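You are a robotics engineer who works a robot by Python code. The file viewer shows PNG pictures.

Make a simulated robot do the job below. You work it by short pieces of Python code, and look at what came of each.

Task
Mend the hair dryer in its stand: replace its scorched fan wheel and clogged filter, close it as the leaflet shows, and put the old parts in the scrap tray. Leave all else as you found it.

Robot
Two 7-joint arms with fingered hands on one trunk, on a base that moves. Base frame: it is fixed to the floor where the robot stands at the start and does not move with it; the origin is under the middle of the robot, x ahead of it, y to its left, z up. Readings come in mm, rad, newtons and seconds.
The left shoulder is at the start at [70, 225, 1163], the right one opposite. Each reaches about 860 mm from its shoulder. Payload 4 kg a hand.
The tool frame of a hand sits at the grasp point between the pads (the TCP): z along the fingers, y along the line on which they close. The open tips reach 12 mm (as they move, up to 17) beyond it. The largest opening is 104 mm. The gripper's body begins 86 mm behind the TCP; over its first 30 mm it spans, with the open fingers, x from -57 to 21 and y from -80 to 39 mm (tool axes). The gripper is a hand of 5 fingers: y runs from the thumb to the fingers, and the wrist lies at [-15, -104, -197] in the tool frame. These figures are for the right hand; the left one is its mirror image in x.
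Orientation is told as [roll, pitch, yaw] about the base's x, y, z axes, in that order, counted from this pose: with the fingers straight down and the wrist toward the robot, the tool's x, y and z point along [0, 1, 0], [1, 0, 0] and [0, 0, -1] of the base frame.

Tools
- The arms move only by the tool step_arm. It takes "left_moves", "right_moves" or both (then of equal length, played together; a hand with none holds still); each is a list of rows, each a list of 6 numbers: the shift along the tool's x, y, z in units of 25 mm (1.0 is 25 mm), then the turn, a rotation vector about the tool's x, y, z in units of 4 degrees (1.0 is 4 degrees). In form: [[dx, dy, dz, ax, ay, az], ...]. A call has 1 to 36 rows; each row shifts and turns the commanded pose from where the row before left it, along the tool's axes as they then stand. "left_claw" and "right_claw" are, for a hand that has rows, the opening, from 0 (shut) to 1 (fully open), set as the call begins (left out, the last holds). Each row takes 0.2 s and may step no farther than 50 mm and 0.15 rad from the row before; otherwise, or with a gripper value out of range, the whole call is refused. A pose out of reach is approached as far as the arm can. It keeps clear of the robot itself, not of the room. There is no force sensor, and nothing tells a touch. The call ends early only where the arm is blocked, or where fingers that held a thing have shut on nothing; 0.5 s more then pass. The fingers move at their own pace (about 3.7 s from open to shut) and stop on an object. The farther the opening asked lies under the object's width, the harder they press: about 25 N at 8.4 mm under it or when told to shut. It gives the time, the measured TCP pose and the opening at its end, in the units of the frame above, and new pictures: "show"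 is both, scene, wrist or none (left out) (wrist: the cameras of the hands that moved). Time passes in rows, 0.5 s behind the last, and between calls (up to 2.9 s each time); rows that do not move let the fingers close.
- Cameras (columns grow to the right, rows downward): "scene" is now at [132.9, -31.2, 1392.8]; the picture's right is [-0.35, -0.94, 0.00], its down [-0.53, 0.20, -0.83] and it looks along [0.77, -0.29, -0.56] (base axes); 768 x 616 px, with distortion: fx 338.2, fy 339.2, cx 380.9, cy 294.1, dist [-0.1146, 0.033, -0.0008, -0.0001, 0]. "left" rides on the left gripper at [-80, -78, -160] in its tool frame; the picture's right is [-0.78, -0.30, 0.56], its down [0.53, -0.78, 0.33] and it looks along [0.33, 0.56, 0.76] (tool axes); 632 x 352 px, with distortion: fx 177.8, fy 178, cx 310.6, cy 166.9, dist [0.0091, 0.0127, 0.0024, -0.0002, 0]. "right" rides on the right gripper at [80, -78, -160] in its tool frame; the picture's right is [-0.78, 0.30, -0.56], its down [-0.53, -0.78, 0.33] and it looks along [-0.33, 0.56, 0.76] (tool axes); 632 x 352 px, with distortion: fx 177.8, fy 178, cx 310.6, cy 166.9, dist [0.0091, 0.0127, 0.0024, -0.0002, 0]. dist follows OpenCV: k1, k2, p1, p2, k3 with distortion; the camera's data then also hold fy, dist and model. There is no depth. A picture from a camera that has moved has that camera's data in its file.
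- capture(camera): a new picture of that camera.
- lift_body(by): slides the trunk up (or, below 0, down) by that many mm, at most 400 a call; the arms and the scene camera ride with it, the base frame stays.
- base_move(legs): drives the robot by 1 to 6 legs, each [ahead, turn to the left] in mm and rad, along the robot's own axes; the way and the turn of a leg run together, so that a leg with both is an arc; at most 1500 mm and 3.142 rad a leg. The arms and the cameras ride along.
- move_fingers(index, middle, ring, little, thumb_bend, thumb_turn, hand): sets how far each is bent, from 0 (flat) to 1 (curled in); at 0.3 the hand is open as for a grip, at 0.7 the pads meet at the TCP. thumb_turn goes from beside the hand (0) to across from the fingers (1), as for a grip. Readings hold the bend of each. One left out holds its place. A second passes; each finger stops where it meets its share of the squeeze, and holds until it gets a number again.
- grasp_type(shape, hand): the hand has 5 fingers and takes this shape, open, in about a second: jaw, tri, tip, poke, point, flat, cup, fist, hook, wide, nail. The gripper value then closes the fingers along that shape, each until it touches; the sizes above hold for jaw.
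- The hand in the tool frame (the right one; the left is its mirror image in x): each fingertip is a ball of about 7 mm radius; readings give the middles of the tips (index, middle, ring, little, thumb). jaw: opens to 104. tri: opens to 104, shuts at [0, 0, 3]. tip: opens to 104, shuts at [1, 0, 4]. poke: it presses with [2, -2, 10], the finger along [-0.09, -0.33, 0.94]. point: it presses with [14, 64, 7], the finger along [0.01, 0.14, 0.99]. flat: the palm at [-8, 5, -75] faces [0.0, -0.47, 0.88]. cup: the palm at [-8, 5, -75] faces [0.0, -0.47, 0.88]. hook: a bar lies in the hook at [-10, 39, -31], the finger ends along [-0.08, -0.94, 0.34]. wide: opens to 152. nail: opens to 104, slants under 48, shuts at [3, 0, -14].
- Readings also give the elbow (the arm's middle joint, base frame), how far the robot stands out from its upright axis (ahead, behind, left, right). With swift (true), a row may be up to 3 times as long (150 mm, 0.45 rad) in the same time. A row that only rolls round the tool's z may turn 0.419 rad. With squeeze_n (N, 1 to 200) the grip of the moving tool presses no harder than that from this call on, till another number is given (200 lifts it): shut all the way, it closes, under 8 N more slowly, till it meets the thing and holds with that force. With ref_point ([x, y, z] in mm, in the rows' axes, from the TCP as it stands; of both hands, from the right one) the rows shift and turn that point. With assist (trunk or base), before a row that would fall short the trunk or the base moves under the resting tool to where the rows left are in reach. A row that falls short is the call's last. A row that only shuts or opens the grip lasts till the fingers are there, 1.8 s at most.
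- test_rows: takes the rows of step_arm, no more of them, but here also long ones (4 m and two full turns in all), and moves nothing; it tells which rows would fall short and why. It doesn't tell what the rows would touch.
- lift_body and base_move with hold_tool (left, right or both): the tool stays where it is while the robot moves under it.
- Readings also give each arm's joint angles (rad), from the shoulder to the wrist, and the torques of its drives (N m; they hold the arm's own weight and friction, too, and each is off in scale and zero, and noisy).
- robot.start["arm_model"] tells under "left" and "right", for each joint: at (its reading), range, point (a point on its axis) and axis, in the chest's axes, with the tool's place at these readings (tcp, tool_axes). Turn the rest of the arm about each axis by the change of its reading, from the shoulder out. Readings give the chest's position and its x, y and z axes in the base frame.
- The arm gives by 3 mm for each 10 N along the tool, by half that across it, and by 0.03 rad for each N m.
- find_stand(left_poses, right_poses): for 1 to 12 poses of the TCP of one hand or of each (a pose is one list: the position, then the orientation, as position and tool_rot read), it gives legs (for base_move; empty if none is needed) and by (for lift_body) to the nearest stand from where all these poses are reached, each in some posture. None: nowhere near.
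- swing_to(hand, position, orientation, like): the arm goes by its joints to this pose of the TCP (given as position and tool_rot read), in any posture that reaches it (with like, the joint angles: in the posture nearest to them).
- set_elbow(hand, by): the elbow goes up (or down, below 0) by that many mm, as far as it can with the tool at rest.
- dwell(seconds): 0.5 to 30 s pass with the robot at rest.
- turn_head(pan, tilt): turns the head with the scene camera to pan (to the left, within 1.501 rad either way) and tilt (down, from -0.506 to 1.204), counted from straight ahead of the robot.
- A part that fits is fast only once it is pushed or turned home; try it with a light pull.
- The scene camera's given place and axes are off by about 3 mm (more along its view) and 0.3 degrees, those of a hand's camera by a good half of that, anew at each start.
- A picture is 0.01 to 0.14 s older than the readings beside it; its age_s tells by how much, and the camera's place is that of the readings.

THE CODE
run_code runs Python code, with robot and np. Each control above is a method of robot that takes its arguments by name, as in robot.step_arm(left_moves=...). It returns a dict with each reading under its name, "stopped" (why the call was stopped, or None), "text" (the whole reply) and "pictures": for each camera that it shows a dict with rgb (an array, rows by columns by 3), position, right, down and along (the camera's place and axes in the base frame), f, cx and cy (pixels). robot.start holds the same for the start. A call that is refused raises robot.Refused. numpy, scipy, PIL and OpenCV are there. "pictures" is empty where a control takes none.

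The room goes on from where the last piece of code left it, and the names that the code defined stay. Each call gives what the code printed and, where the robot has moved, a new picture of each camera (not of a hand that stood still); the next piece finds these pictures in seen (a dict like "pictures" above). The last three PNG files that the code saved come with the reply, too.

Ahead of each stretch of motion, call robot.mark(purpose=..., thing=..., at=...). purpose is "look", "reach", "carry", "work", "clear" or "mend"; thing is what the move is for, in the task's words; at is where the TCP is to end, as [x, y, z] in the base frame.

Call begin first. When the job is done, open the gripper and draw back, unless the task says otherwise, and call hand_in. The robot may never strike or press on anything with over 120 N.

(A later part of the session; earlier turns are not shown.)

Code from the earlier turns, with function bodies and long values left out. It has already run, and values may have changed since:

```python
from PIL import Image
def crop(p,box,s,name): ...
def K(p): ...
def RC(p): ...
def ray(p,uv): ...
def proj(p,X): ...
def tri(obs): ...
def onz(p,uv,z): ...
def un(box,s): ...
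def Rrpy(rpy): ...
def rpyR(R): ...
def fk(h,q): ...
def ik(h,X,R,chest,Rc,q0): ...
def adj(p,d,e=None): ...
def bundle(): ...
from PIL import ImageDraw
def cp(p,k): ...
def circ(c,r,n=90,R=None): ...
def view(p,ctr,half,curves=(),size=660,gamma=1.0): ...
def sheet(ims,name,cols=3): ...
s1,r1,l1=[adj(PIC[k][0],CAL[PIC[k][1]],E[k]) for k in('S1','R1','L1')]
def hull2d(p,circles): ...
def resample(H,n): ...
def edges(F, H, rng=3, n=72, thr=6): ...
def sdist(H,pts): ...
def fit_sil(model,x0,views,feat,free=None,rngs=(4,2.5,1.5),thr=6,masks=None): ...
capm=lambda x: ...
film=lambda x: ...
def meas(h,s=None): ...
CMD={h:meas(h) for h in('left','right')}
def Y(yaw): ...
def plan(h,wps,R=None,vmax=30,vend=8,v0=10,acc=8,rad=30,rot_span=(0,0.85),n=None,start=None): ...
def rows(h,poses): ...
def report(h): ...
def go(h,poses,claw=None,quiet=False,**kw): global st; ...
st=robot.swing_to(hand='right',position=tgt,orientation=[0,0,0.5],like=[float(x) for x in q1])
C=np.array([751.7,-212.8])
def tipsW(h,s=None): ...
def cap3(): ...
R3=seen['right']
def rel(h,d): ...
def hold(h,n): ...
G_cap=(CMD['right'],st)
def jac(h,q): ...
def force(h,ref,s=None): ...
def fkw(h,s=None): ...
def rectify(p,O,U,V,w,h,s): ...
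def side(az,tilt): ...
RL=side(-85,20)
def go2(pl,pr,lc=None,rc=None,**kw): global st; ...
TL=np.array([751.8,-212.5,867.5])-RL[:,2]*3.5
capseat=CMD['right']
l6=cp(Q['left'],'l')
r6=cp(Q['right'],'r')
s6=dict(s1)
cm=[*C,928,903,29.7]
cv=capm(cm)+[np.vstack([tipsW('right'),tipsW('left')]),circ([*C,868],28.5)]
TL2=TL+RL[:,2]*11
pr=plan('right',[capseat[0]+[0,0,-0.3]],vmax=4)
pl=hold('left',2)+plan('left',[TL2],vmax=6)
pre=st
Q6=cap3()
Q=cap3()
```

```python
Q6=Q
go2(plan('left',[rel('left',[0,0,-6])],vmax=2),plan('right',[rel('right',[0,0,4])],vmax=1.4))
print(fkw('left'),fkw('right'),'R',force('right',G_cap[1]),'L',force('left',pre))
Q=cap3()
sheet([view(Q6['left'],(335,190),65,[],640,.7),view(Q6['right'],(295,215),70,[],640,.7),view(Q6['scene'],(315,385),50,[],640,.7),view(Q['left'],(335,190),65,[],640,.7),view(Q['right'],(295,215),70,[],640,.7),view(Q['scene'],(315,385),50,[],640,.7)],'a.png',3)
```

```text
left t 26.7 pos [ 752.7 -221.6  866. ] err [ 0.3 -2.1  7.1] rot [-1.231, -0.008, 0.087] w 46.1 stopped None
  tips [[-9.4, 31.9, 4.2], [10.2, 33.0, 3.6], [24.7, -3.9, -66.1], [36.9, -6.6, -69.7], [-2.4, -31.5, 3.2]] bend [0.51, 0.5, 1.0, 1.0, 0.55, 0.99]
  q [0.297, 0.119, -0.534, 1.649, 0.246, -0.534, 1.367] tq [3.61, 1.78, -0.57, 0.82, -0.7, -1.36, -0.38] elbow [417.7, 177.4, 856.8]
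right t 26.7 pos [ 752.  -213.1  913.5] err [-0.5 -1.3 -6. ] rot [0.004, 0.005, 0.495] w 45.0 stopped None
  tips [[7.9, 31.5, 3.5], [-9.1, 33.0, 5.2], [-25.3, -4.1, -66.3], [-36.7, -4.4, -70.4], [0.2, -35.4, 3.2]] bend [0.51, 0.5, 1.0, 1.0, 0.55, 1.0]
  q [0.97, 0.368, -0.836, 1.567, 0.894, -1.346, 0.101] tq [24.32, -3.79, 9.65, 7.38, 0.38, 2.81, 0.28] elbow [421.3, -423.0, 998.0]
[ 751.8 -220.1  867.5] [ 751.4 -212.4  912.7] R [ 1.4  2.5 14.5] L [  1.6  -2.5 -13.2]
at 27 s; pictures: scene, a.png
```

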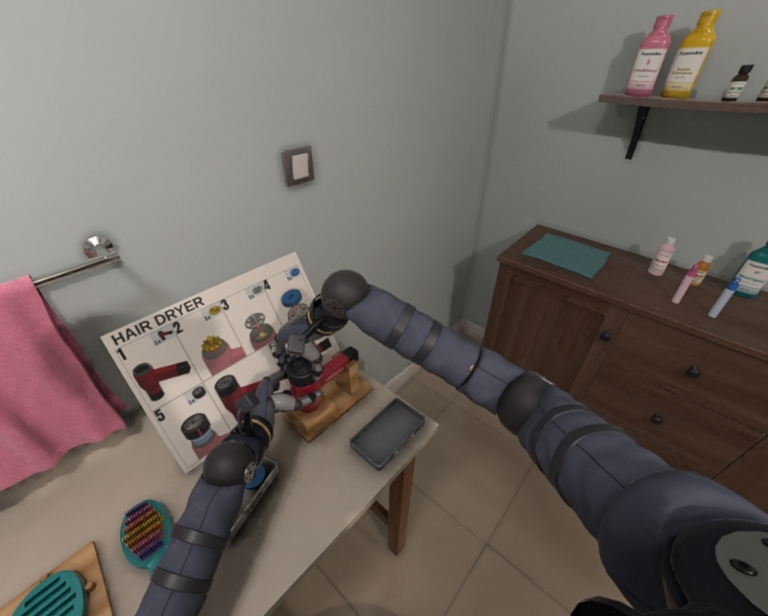

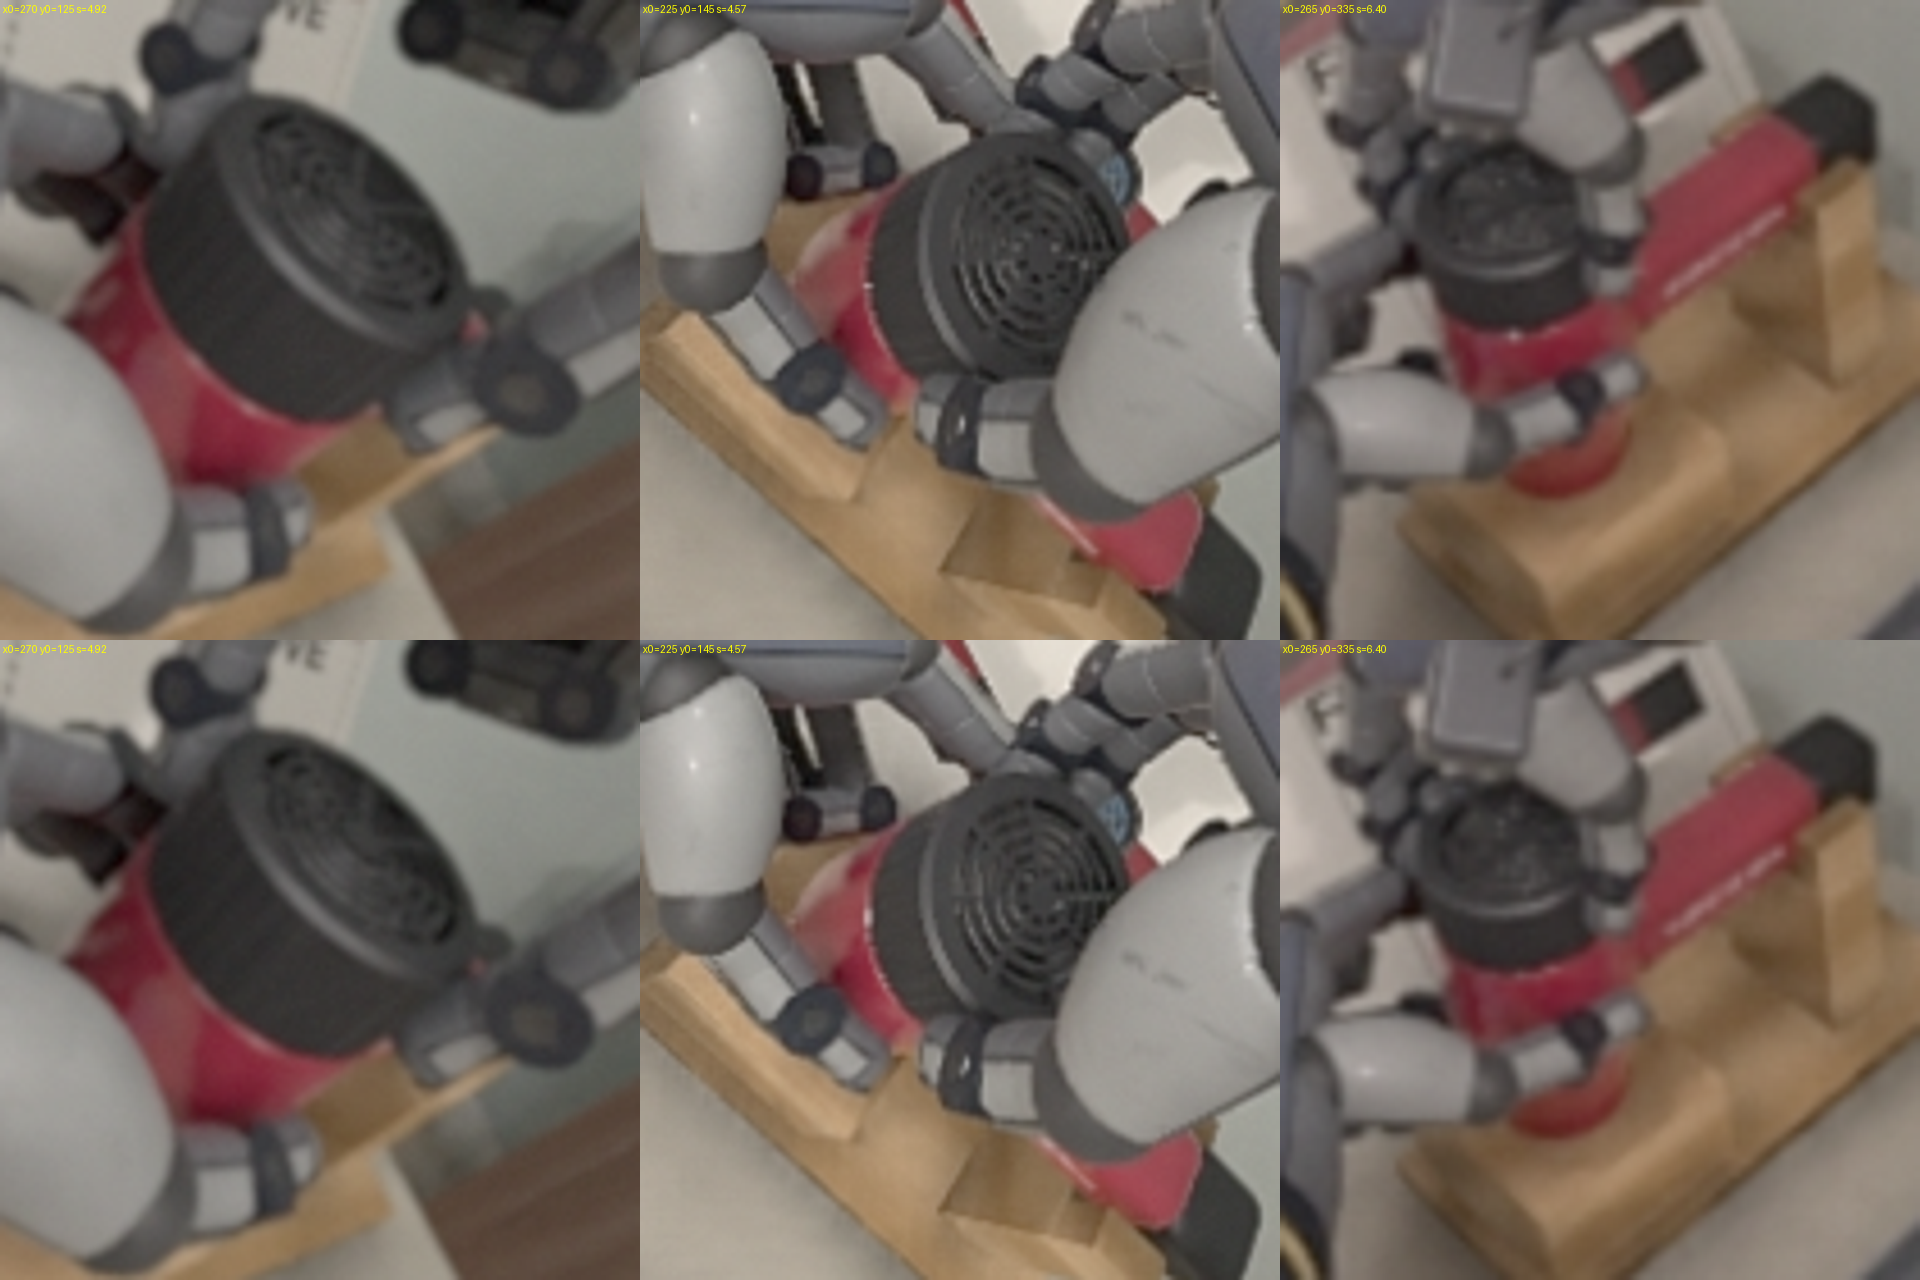

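```python
def wrench(h,ref,s=None):
    s=st if s is None else s
    J=jac(h,np.array(s[h+'_joint angles']));dt=np.array(s[h+'_joint torques'])-np.array(ref[h+'_joint torques'])
    w=1/np.array([.5,.5,.25,.25,.06,.1,.04])
    return np.linalg.lstsq(J[[0,1,2,5]].T*w[:,None],dt*w,rcond=None)[0].round(2)
Q6=Q
print('before',wrench('right',G_cap[1]),wrench('left',pre))
go('right',plan('right',[rel('right',[0,0,-3])],Y(0.5+0.12),n=4,rot_span=(0,1)))
print(fkw('left'),fkw('right'),'R',wrench('right',G_cap[1]),'L',wrench('left',pre));report('left')
Q=cap3()
def six(A,B): sheet([view(X[k],c_,h_,[],640,.7) for X in(A,B) for k,c_,h_ in(('left',(335,190),65),('right',(295,215),70),('scene',(315,385),50))],'a.png',3)
six(Q6,Q)
```

```text
before [ 1.61  2.76 14.42 -0.05] [  0.99  -2.19 -13.37   0.12]
right t 27.8 pos [ 751.6 -214.2  912. ] err [-0.9 -2.4 -4.5] rot [-0.001, 0.001, 0.615] w 45.0 stopped None
  tips [[7.4, 32.1, 3.3], [-8.7, 31.7, 5.6], [-25.3, -4.1, -66.3], [-36.7, -4.4, -70.4], [2.9, -34.5, 3.2]] bend [0.51, 0.51, 1.0, 1.0, 0.55, 0.98]
  q [0.977, 0.372, -0.831, 1.532, 0.976, -1.326, -0.044] tq [23.69, -2.4, 8.93, 7.0, 0.85, 2.58, 0.06] elbow [423.6, -426.0, 998.5]
[ 751.6 -218.7  864.7] [ 751.6 -212.8  911.4] R [ 0.55  2.7  13.13  0.21] L [  2.58  -2.88 -11.73   0.42]
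left t 27.8 pos [ 753.1 -221.1  865.9] err [ 0.7 -1.6  7. ] rot [-1.228, -0.005, 0.089] w 45.8 stopped None
  tips [[-9.2, 30.6, 4.3], [8.6, 33.5, 4.6], [24.7, -3.9, -66.1], [36.9, -6.6, -69.7], [-0.7, -33.0, 2.6]] bend [0.51, 0.5, 1.0, 1.0, 0.55, 1.0]
  q [0.293, 0.119, -0.532, 1.649, 0.243, -0.538, 1.368] tq [4.68, 0.48, 0.4, 1.71, -0.88, -0.98, -0.24] elbow [414.3, 178.7, 852.5]
at 28 s; pictures: scene, right, a.png
```

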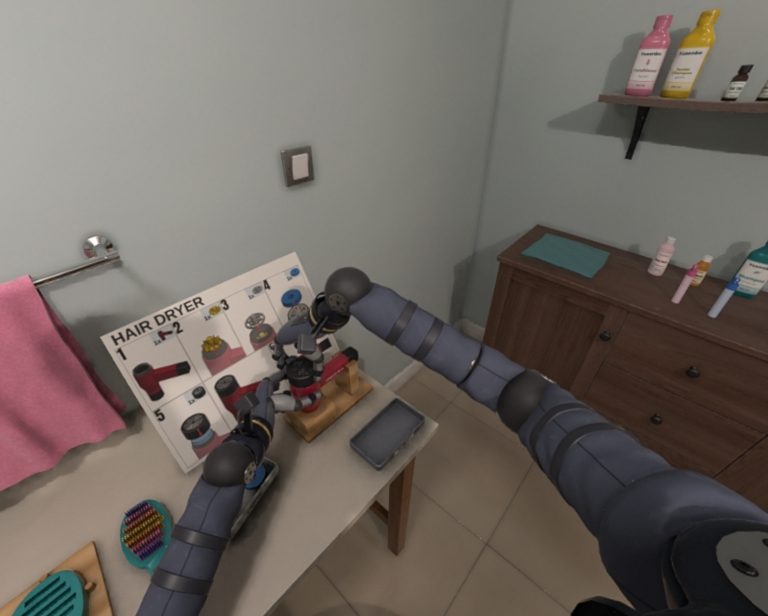

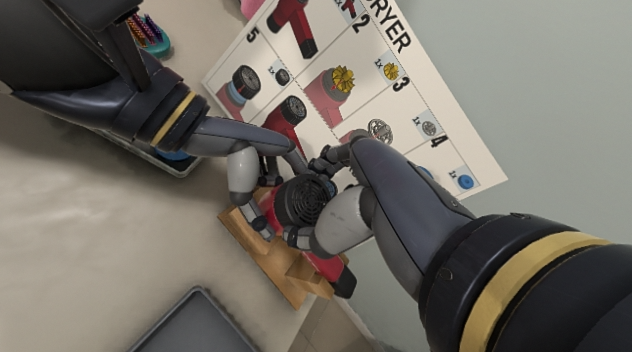

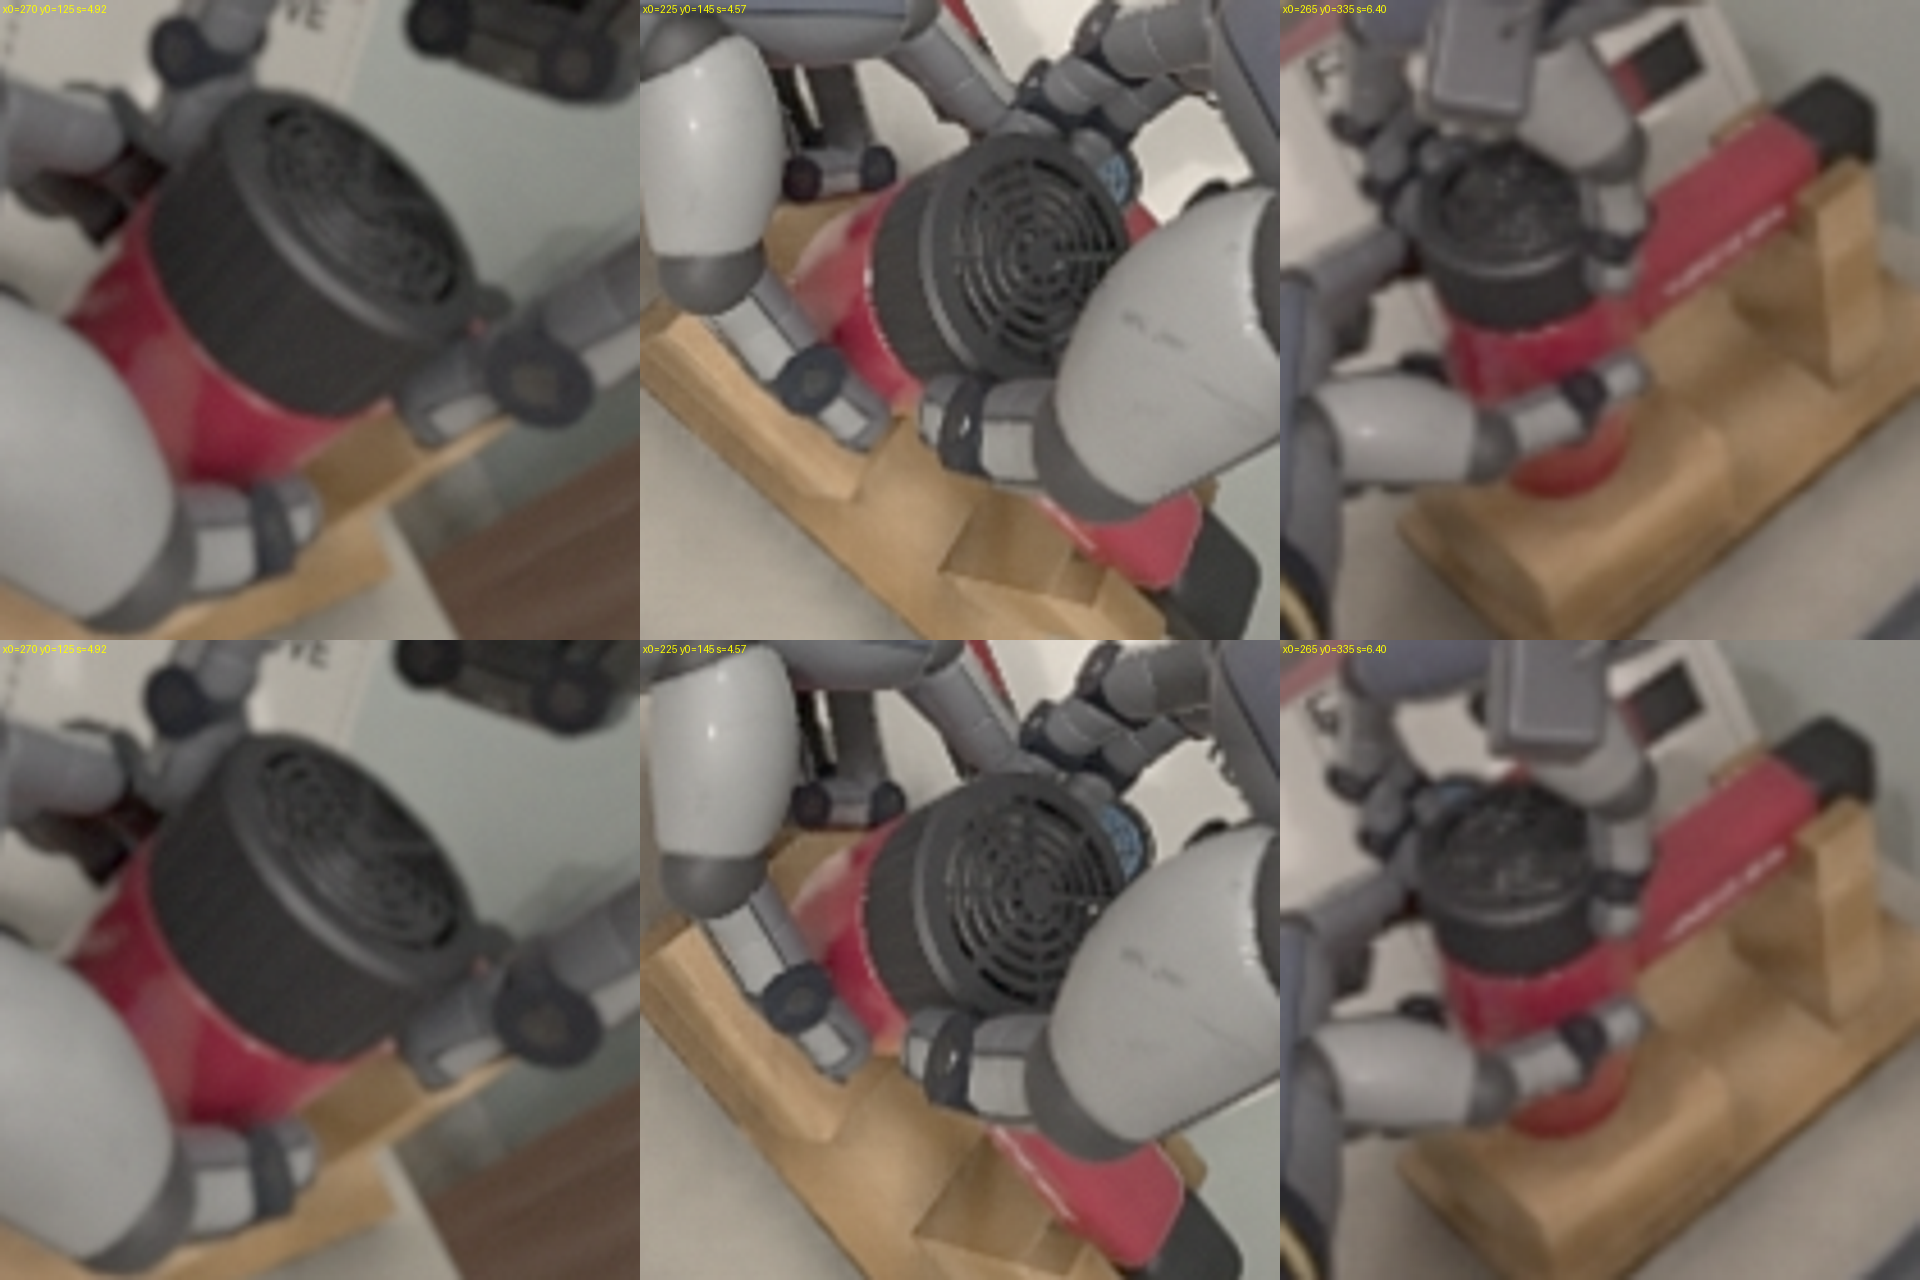

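```python
def top(p,c,half=40,s=8,gamma=0.6):
    im=rectify(p,np.array([c[0]+half,c[1]+half,c[2]]),np.array([0,-1.,0]),np.array([-1.,0,0]),2*half,2*half,s)
    im=Image.fromarray((255*(np.array(im)/255.)**gamma).astype(np.uint8));d=ImageDraw.Draw(im);m=half*s
    d.line((m-6,m,m+6,m),fill='lime');d.line((m,m-6,m,m+6),fill='lime');return im
sheet([top(cp(R3,'r'),[*C,917]),top(cp(Q6['right'],'r'),[*C,922.5]),top(cp(Q['right'],'r'),[*C,921])],'a.png')
```

```text
at 28 s; pictures: a.png
```

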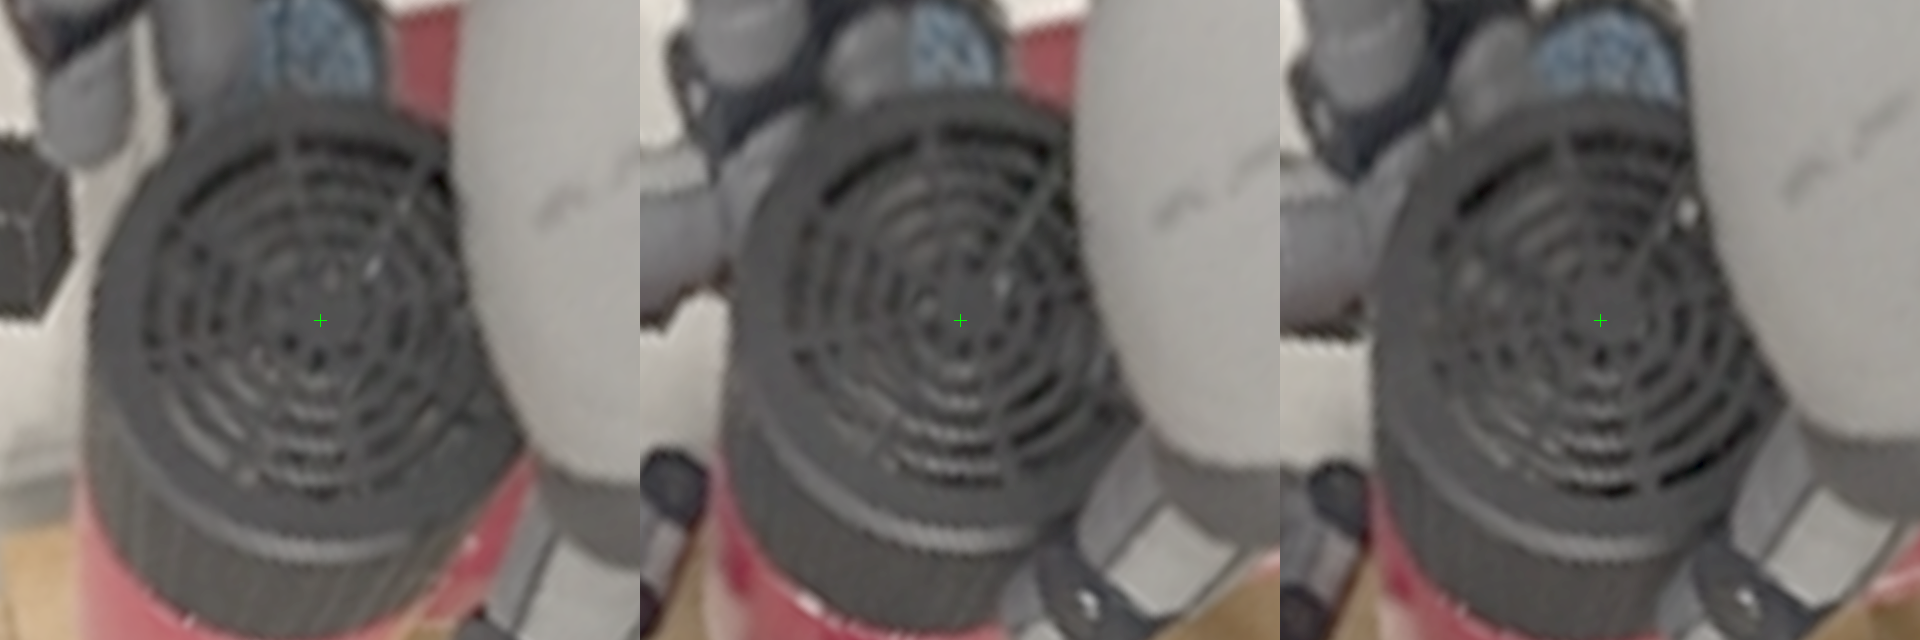

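```python
Q6=Q
go2(plan('left',[rel('left',[0,0,-6])],n=5),plan('right',[rel('right',[0,0,8])],Y(0.5),n=5,rot_span=(0,.6)))
print(fkw('left'),fkw('right'),'R',wrench('right',G_cap[1]),'L',wrench('left',pre))
Q=cap3();six(Q6,Q)
```

```text
left t 29.1 pos [ 752.8 -220.2  864.6] err [ 0.4 -0.7 11.7] rot [-1.236, -0.014, 0.084] w 45.7 stopped None
  tips [[-10.6, 30.6, 4.2], [7.7, 32.2, 2.8], [24.7, -3.9, -66.1], [36.9, -6.6, -69.7], [-4.1, -33.5, 2.8]] bend [0.52, 0.51, 1.0, 1.0, 0.55, 0.98]
  q [0.298, 0.124, -0.538, 1.637, 0.255, -0.513, 1.361] tq [1.58, 3.13, -0.97, -3.14, -1.03, -2.5, -0.47] elbow [420.4, 179.7, 854.8]
right t 29.1 pos [ 752.6 -214.1  915.4] err [ 0.1 -2.3 -9.1] rot [0.001, 0.004, 0.501] w 43.6 stopped None
  tips [[9.2, 30.6, 4.2], [-8.1, 33.6, 4.8], [-25.3, -4.1, -66.3], [-36.7, -4.4, -70.4], [-1.2, -34.0, 3.1]] bend [0.51, 0.5, 1.0, 1.0, 0.55, 1.0]
  q [0.972, 0.368, -0.834, 1.569, 0.897, -1.347, 0.096] tq [28.05, -4.72, 11.21, 9.12, 1.03, 3.25, 0.4] elbow [419.6, -424.9, 997.4]
[ 752.7 -219.9  864.8] [ 751.5 -212.   914.8] R [-1.11  3.98 21.16 -0.04] L [  5.37  -6.67 -20.29   0.47]
at 29 s; pictures: scene, right, a.png
```

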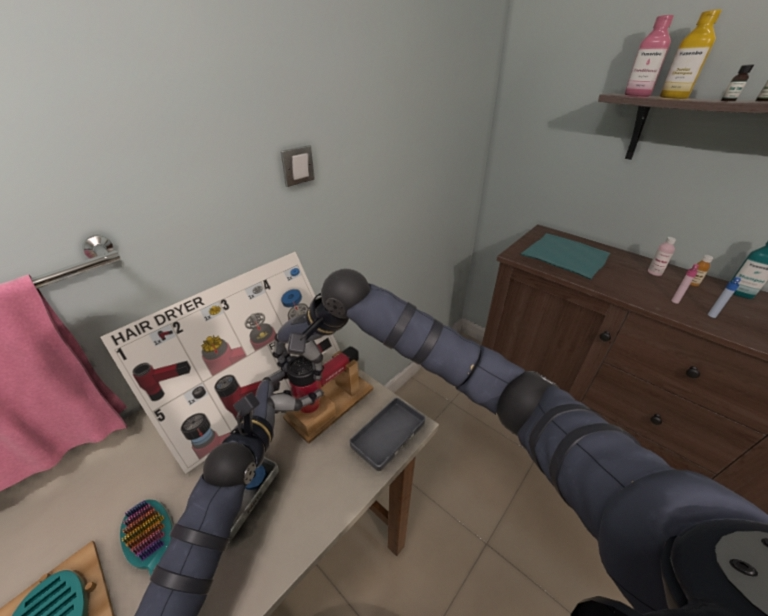

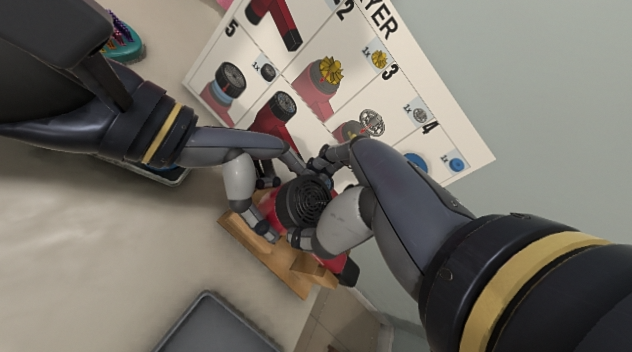

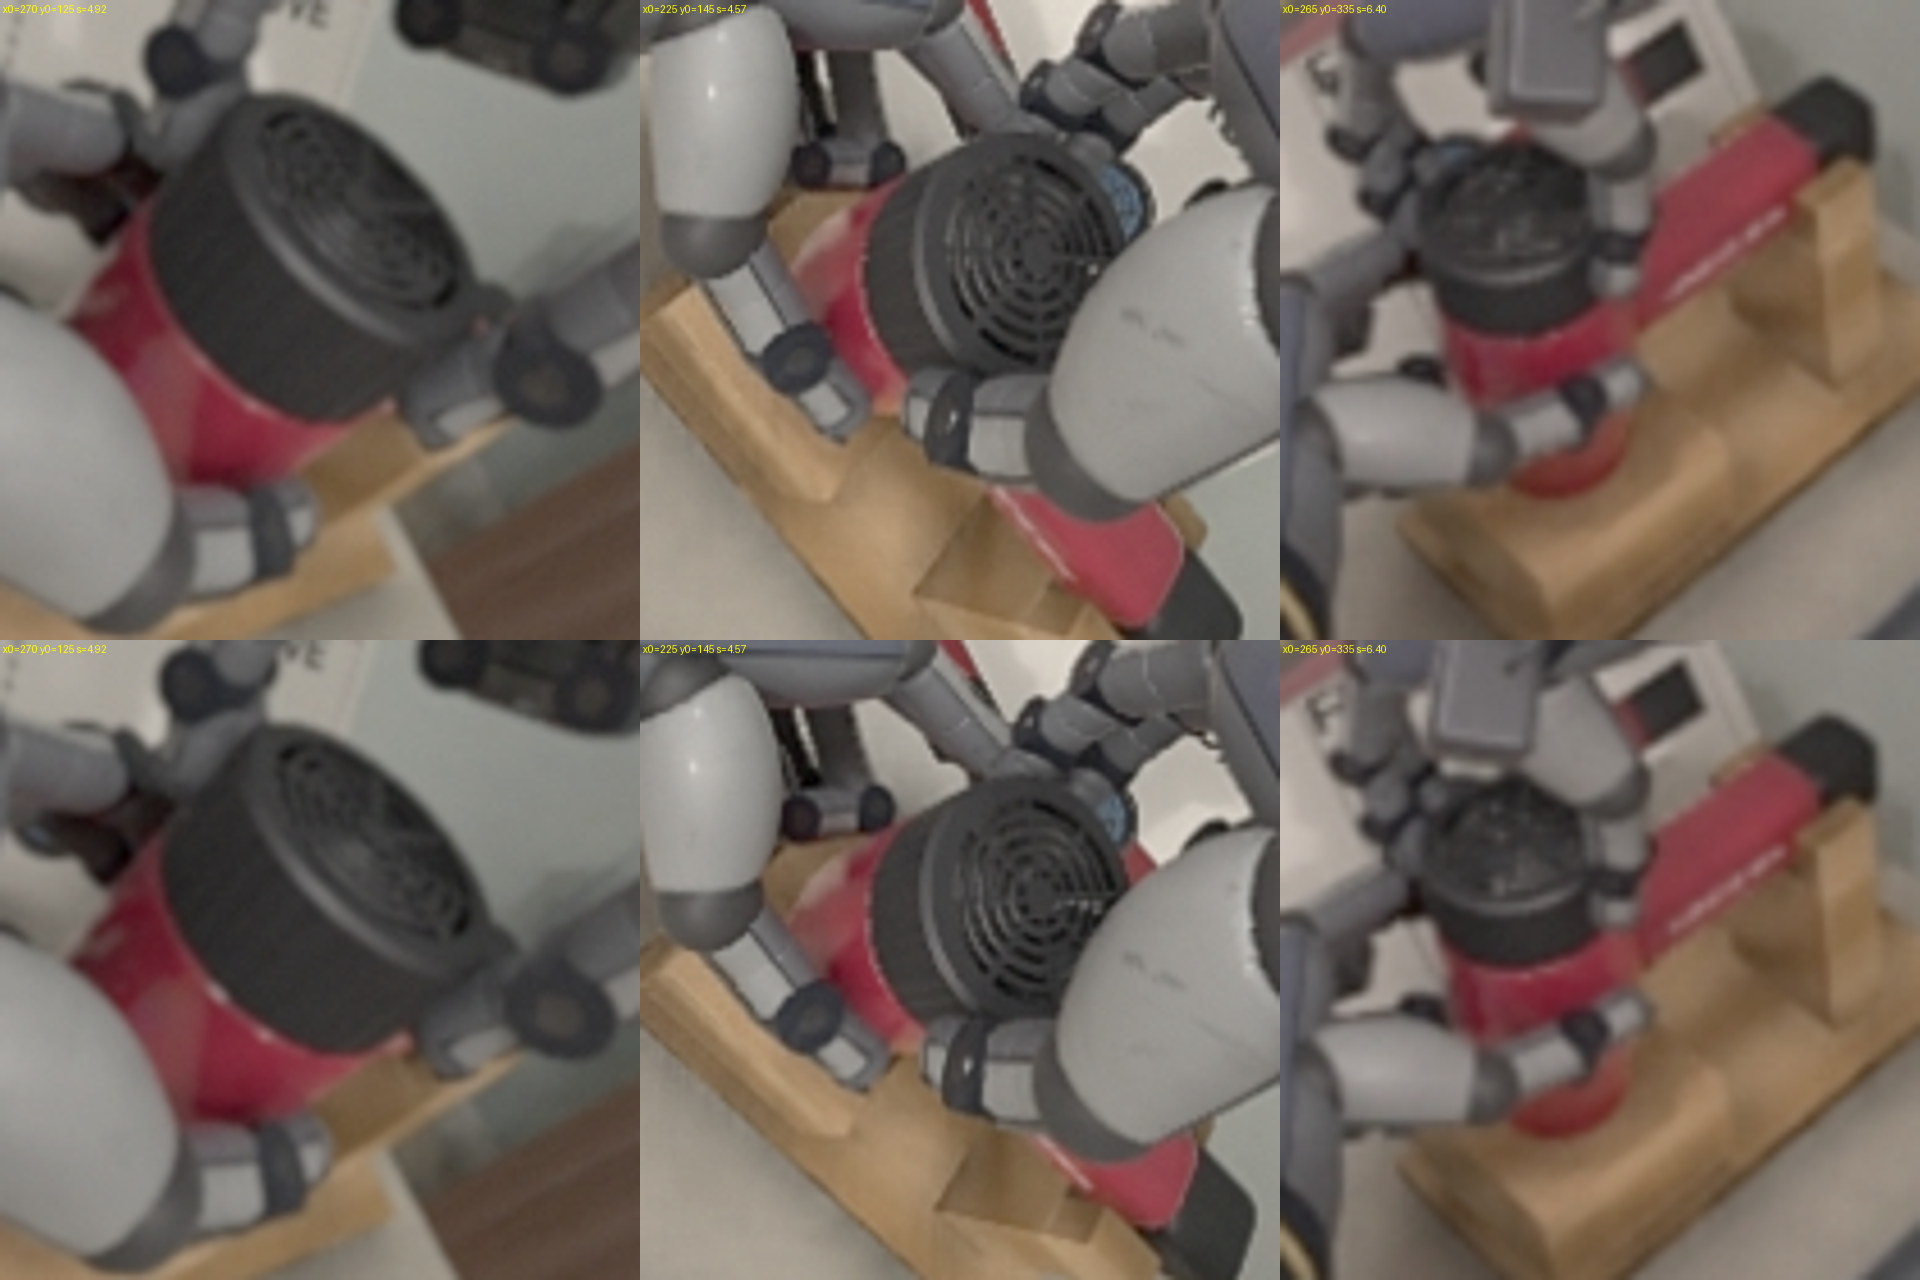

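```python
Q6=Q
go2(plan('left',[rel('left',[0,0,8])],n=2),[(p,R) for (p,_),(_,R) in zip((lambda z:z+[z[-1]]*5)(plan('right',[rel('right',[0,0,-12])],n=2)),plan('right',[rel('right',[0,0,-12])],Y(0.85),n=7,rot_span=(0,1)))])
print(fkw('left'),fkw('right'),'R',wrench('right',G_cap[1]),'L',wrench('left',pre))
Q=cap3();six(Q6,Q)
sheet([top(cp(Q6['right'],'r'),[*C,924]),top(cp(Q['right'],'r'),[*C,919])],'b.png')
```

```text
left t 30.9 pos [ 752.6 -219.1  864.4] err [0.2 0.4 3.5] rot [-1.224, -0.004, 0.087] w 45.7 stopped None
  tips [[-9.6, 31.3, 4.3], [8.0, 33.0, 2.8], [24.7, -3.9, -66.1], [36.9, -6.6, -69.7], [-3.3, -33.4, 3.5]] bend [0.52, 0.51, 1.0, 1.0, 0.55, 0.99]
  q [0.298, 0.122, -0.536, 1.642, 0.253, -0.538, 1.361] tq [9.02, -0.42, 1.17, 4.5, -0.46, 0.23, -0.1] elbow [420.4, 179.7, 854.8]
right t 30.9 pos [ 752.5 -211.9  910.8] err [ 0.  -0.1 -1.7] rot [-0.002, 0.002, 0.849] w 43.8 stopped None
  tips [[9.2, 30.6, 4.2], [-9.5, 32.1, 4.0], [-25.3, -4.1, -66.3], [-36.7, -4.4, -70.4], [-0.2, -35.3, 3.4]] bend [0.51, 0.51, 1.0, 1.0, 0.55, 1.0]
  q [1.007, 0.356, -0.824, 1.433, 1.143, -1.335, -0.339] tq [21.57, -3.48, 7.39, 5.84, 1.18, 1.93, 0.1] elbow [426.9, -425.8, 1008.1]
[ 751.9 -219.3  862.6] [ 752.  -210.7  910.9] R [0.14 3.55 8.75 0.14] L [ 3.13 -3.06 -5.82 -0.  ]
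at 31 s; pictures: scene, right, a.png, b.png
```

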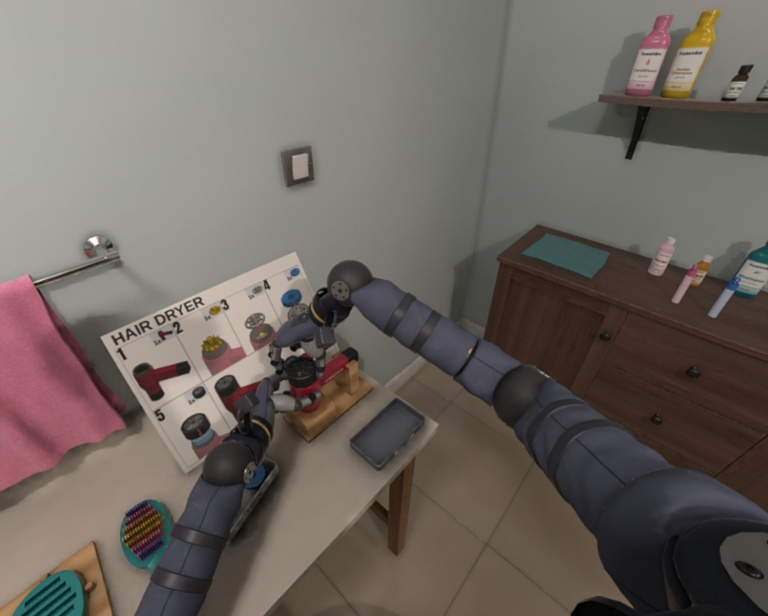

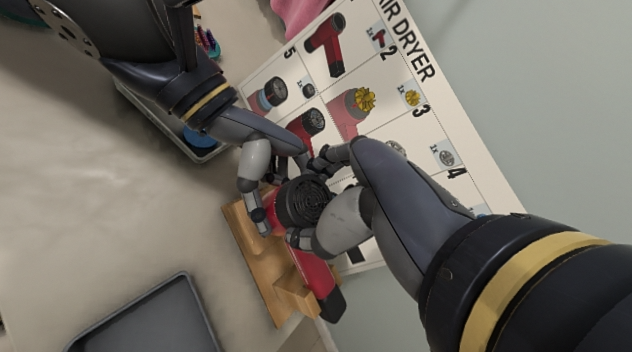

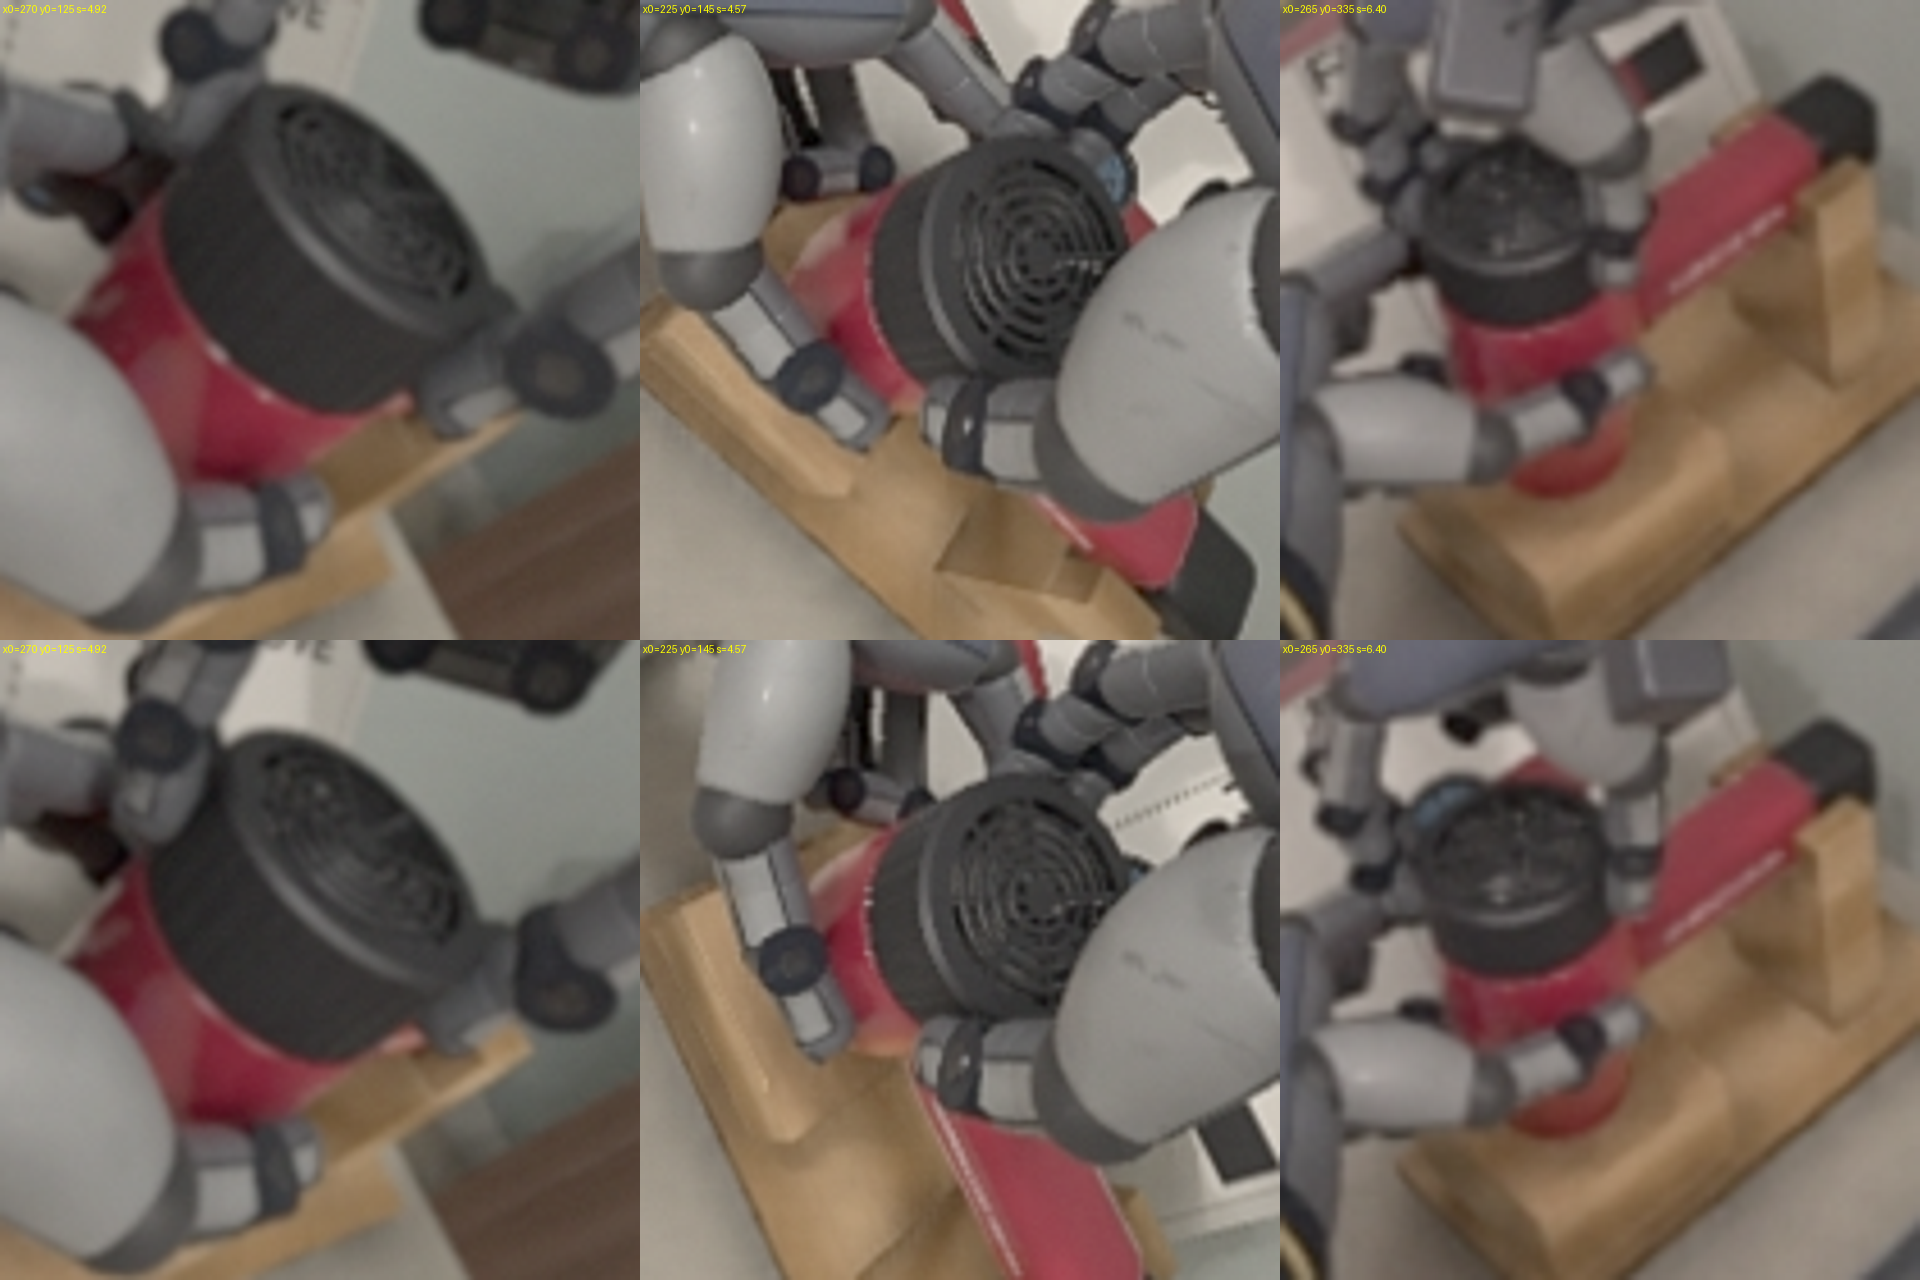

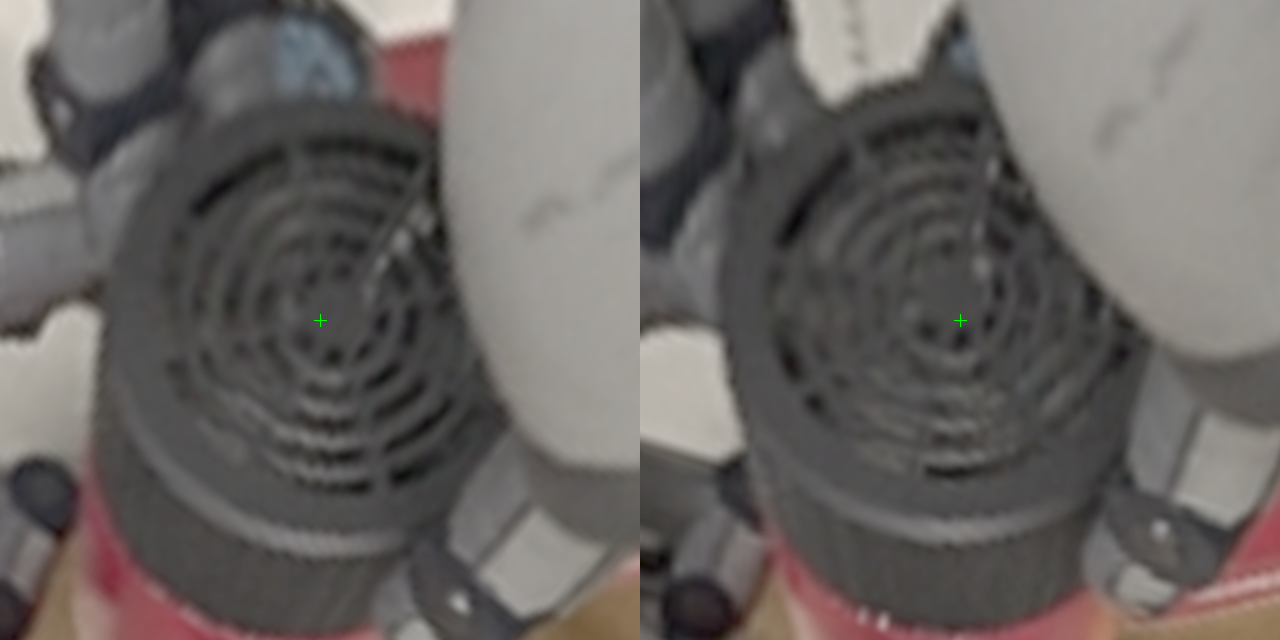

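```python
Q6=Q
print(robot.test_rows(right_moves=rows('right',plan('right',[rel('right',[0,0,0.01])],Y(2.2),rot_span=(0,1))))['text'])
def turn(h,yaw,dz=0,step=0.11):
    p,R=CMD[h];y0=rpyR(R)[2];n=int(np.ceil(abs(yaw-y0)/step))
    return [(p+[0,0,dz*t],Y(y0+(yaw-y0)*t)) for t in np.arange(1,n+1)/n]
go('right',turn('right',1.37))
print(fkw('left'),fkw('right'),'R',wrench('right',G_cap[1]),'L',wrench('left',pre))
Q=cap3();six(Q6,Q)
```

```text
every row is in reach
right fingertips at the last pose, as now bent (base frame): [[727.0, -192.0, 908.0], [741.0, -181.0, 908.0], [775.0, -200.0, 978.0], [785.0, -194.0, 982.0], [773.0, -240.0, 909.0]]
right t 32.3 pos [ 752.5 -212.2  910.6] err [ 0.  -0.4 -1.9] rot [0.002, -0.003, 1.373] w 43.7 stopped None
  tips [[10.2, 31.3, 4.1], [-8.5, 32.7, 4.3], [-25.3, -4.1, -66.3], [-36.7, -4.4, -70.4], [-2.3, -34.5, 2.9]] bend [0.51, 0.5, 1.0, 1.0, 0.57, 1.0]
  q [1.105, 0.262, -0.819, 1.127, 1.421, -1.511, -0.977] tq [22.6, -1.67, 6.72, 5.41, 1.29, 1.23, 0.02] elbow [455.0, -401.2, 1031.8]
[ 752.2 -219.4  862.5] [ 751.6 -211.4  910.4] R [-0.38  1.5   9.08  0.16] L [ 1.21 -3.06 -5.86  0.14]
at 32 s; pictures: scene, right, a.png
```

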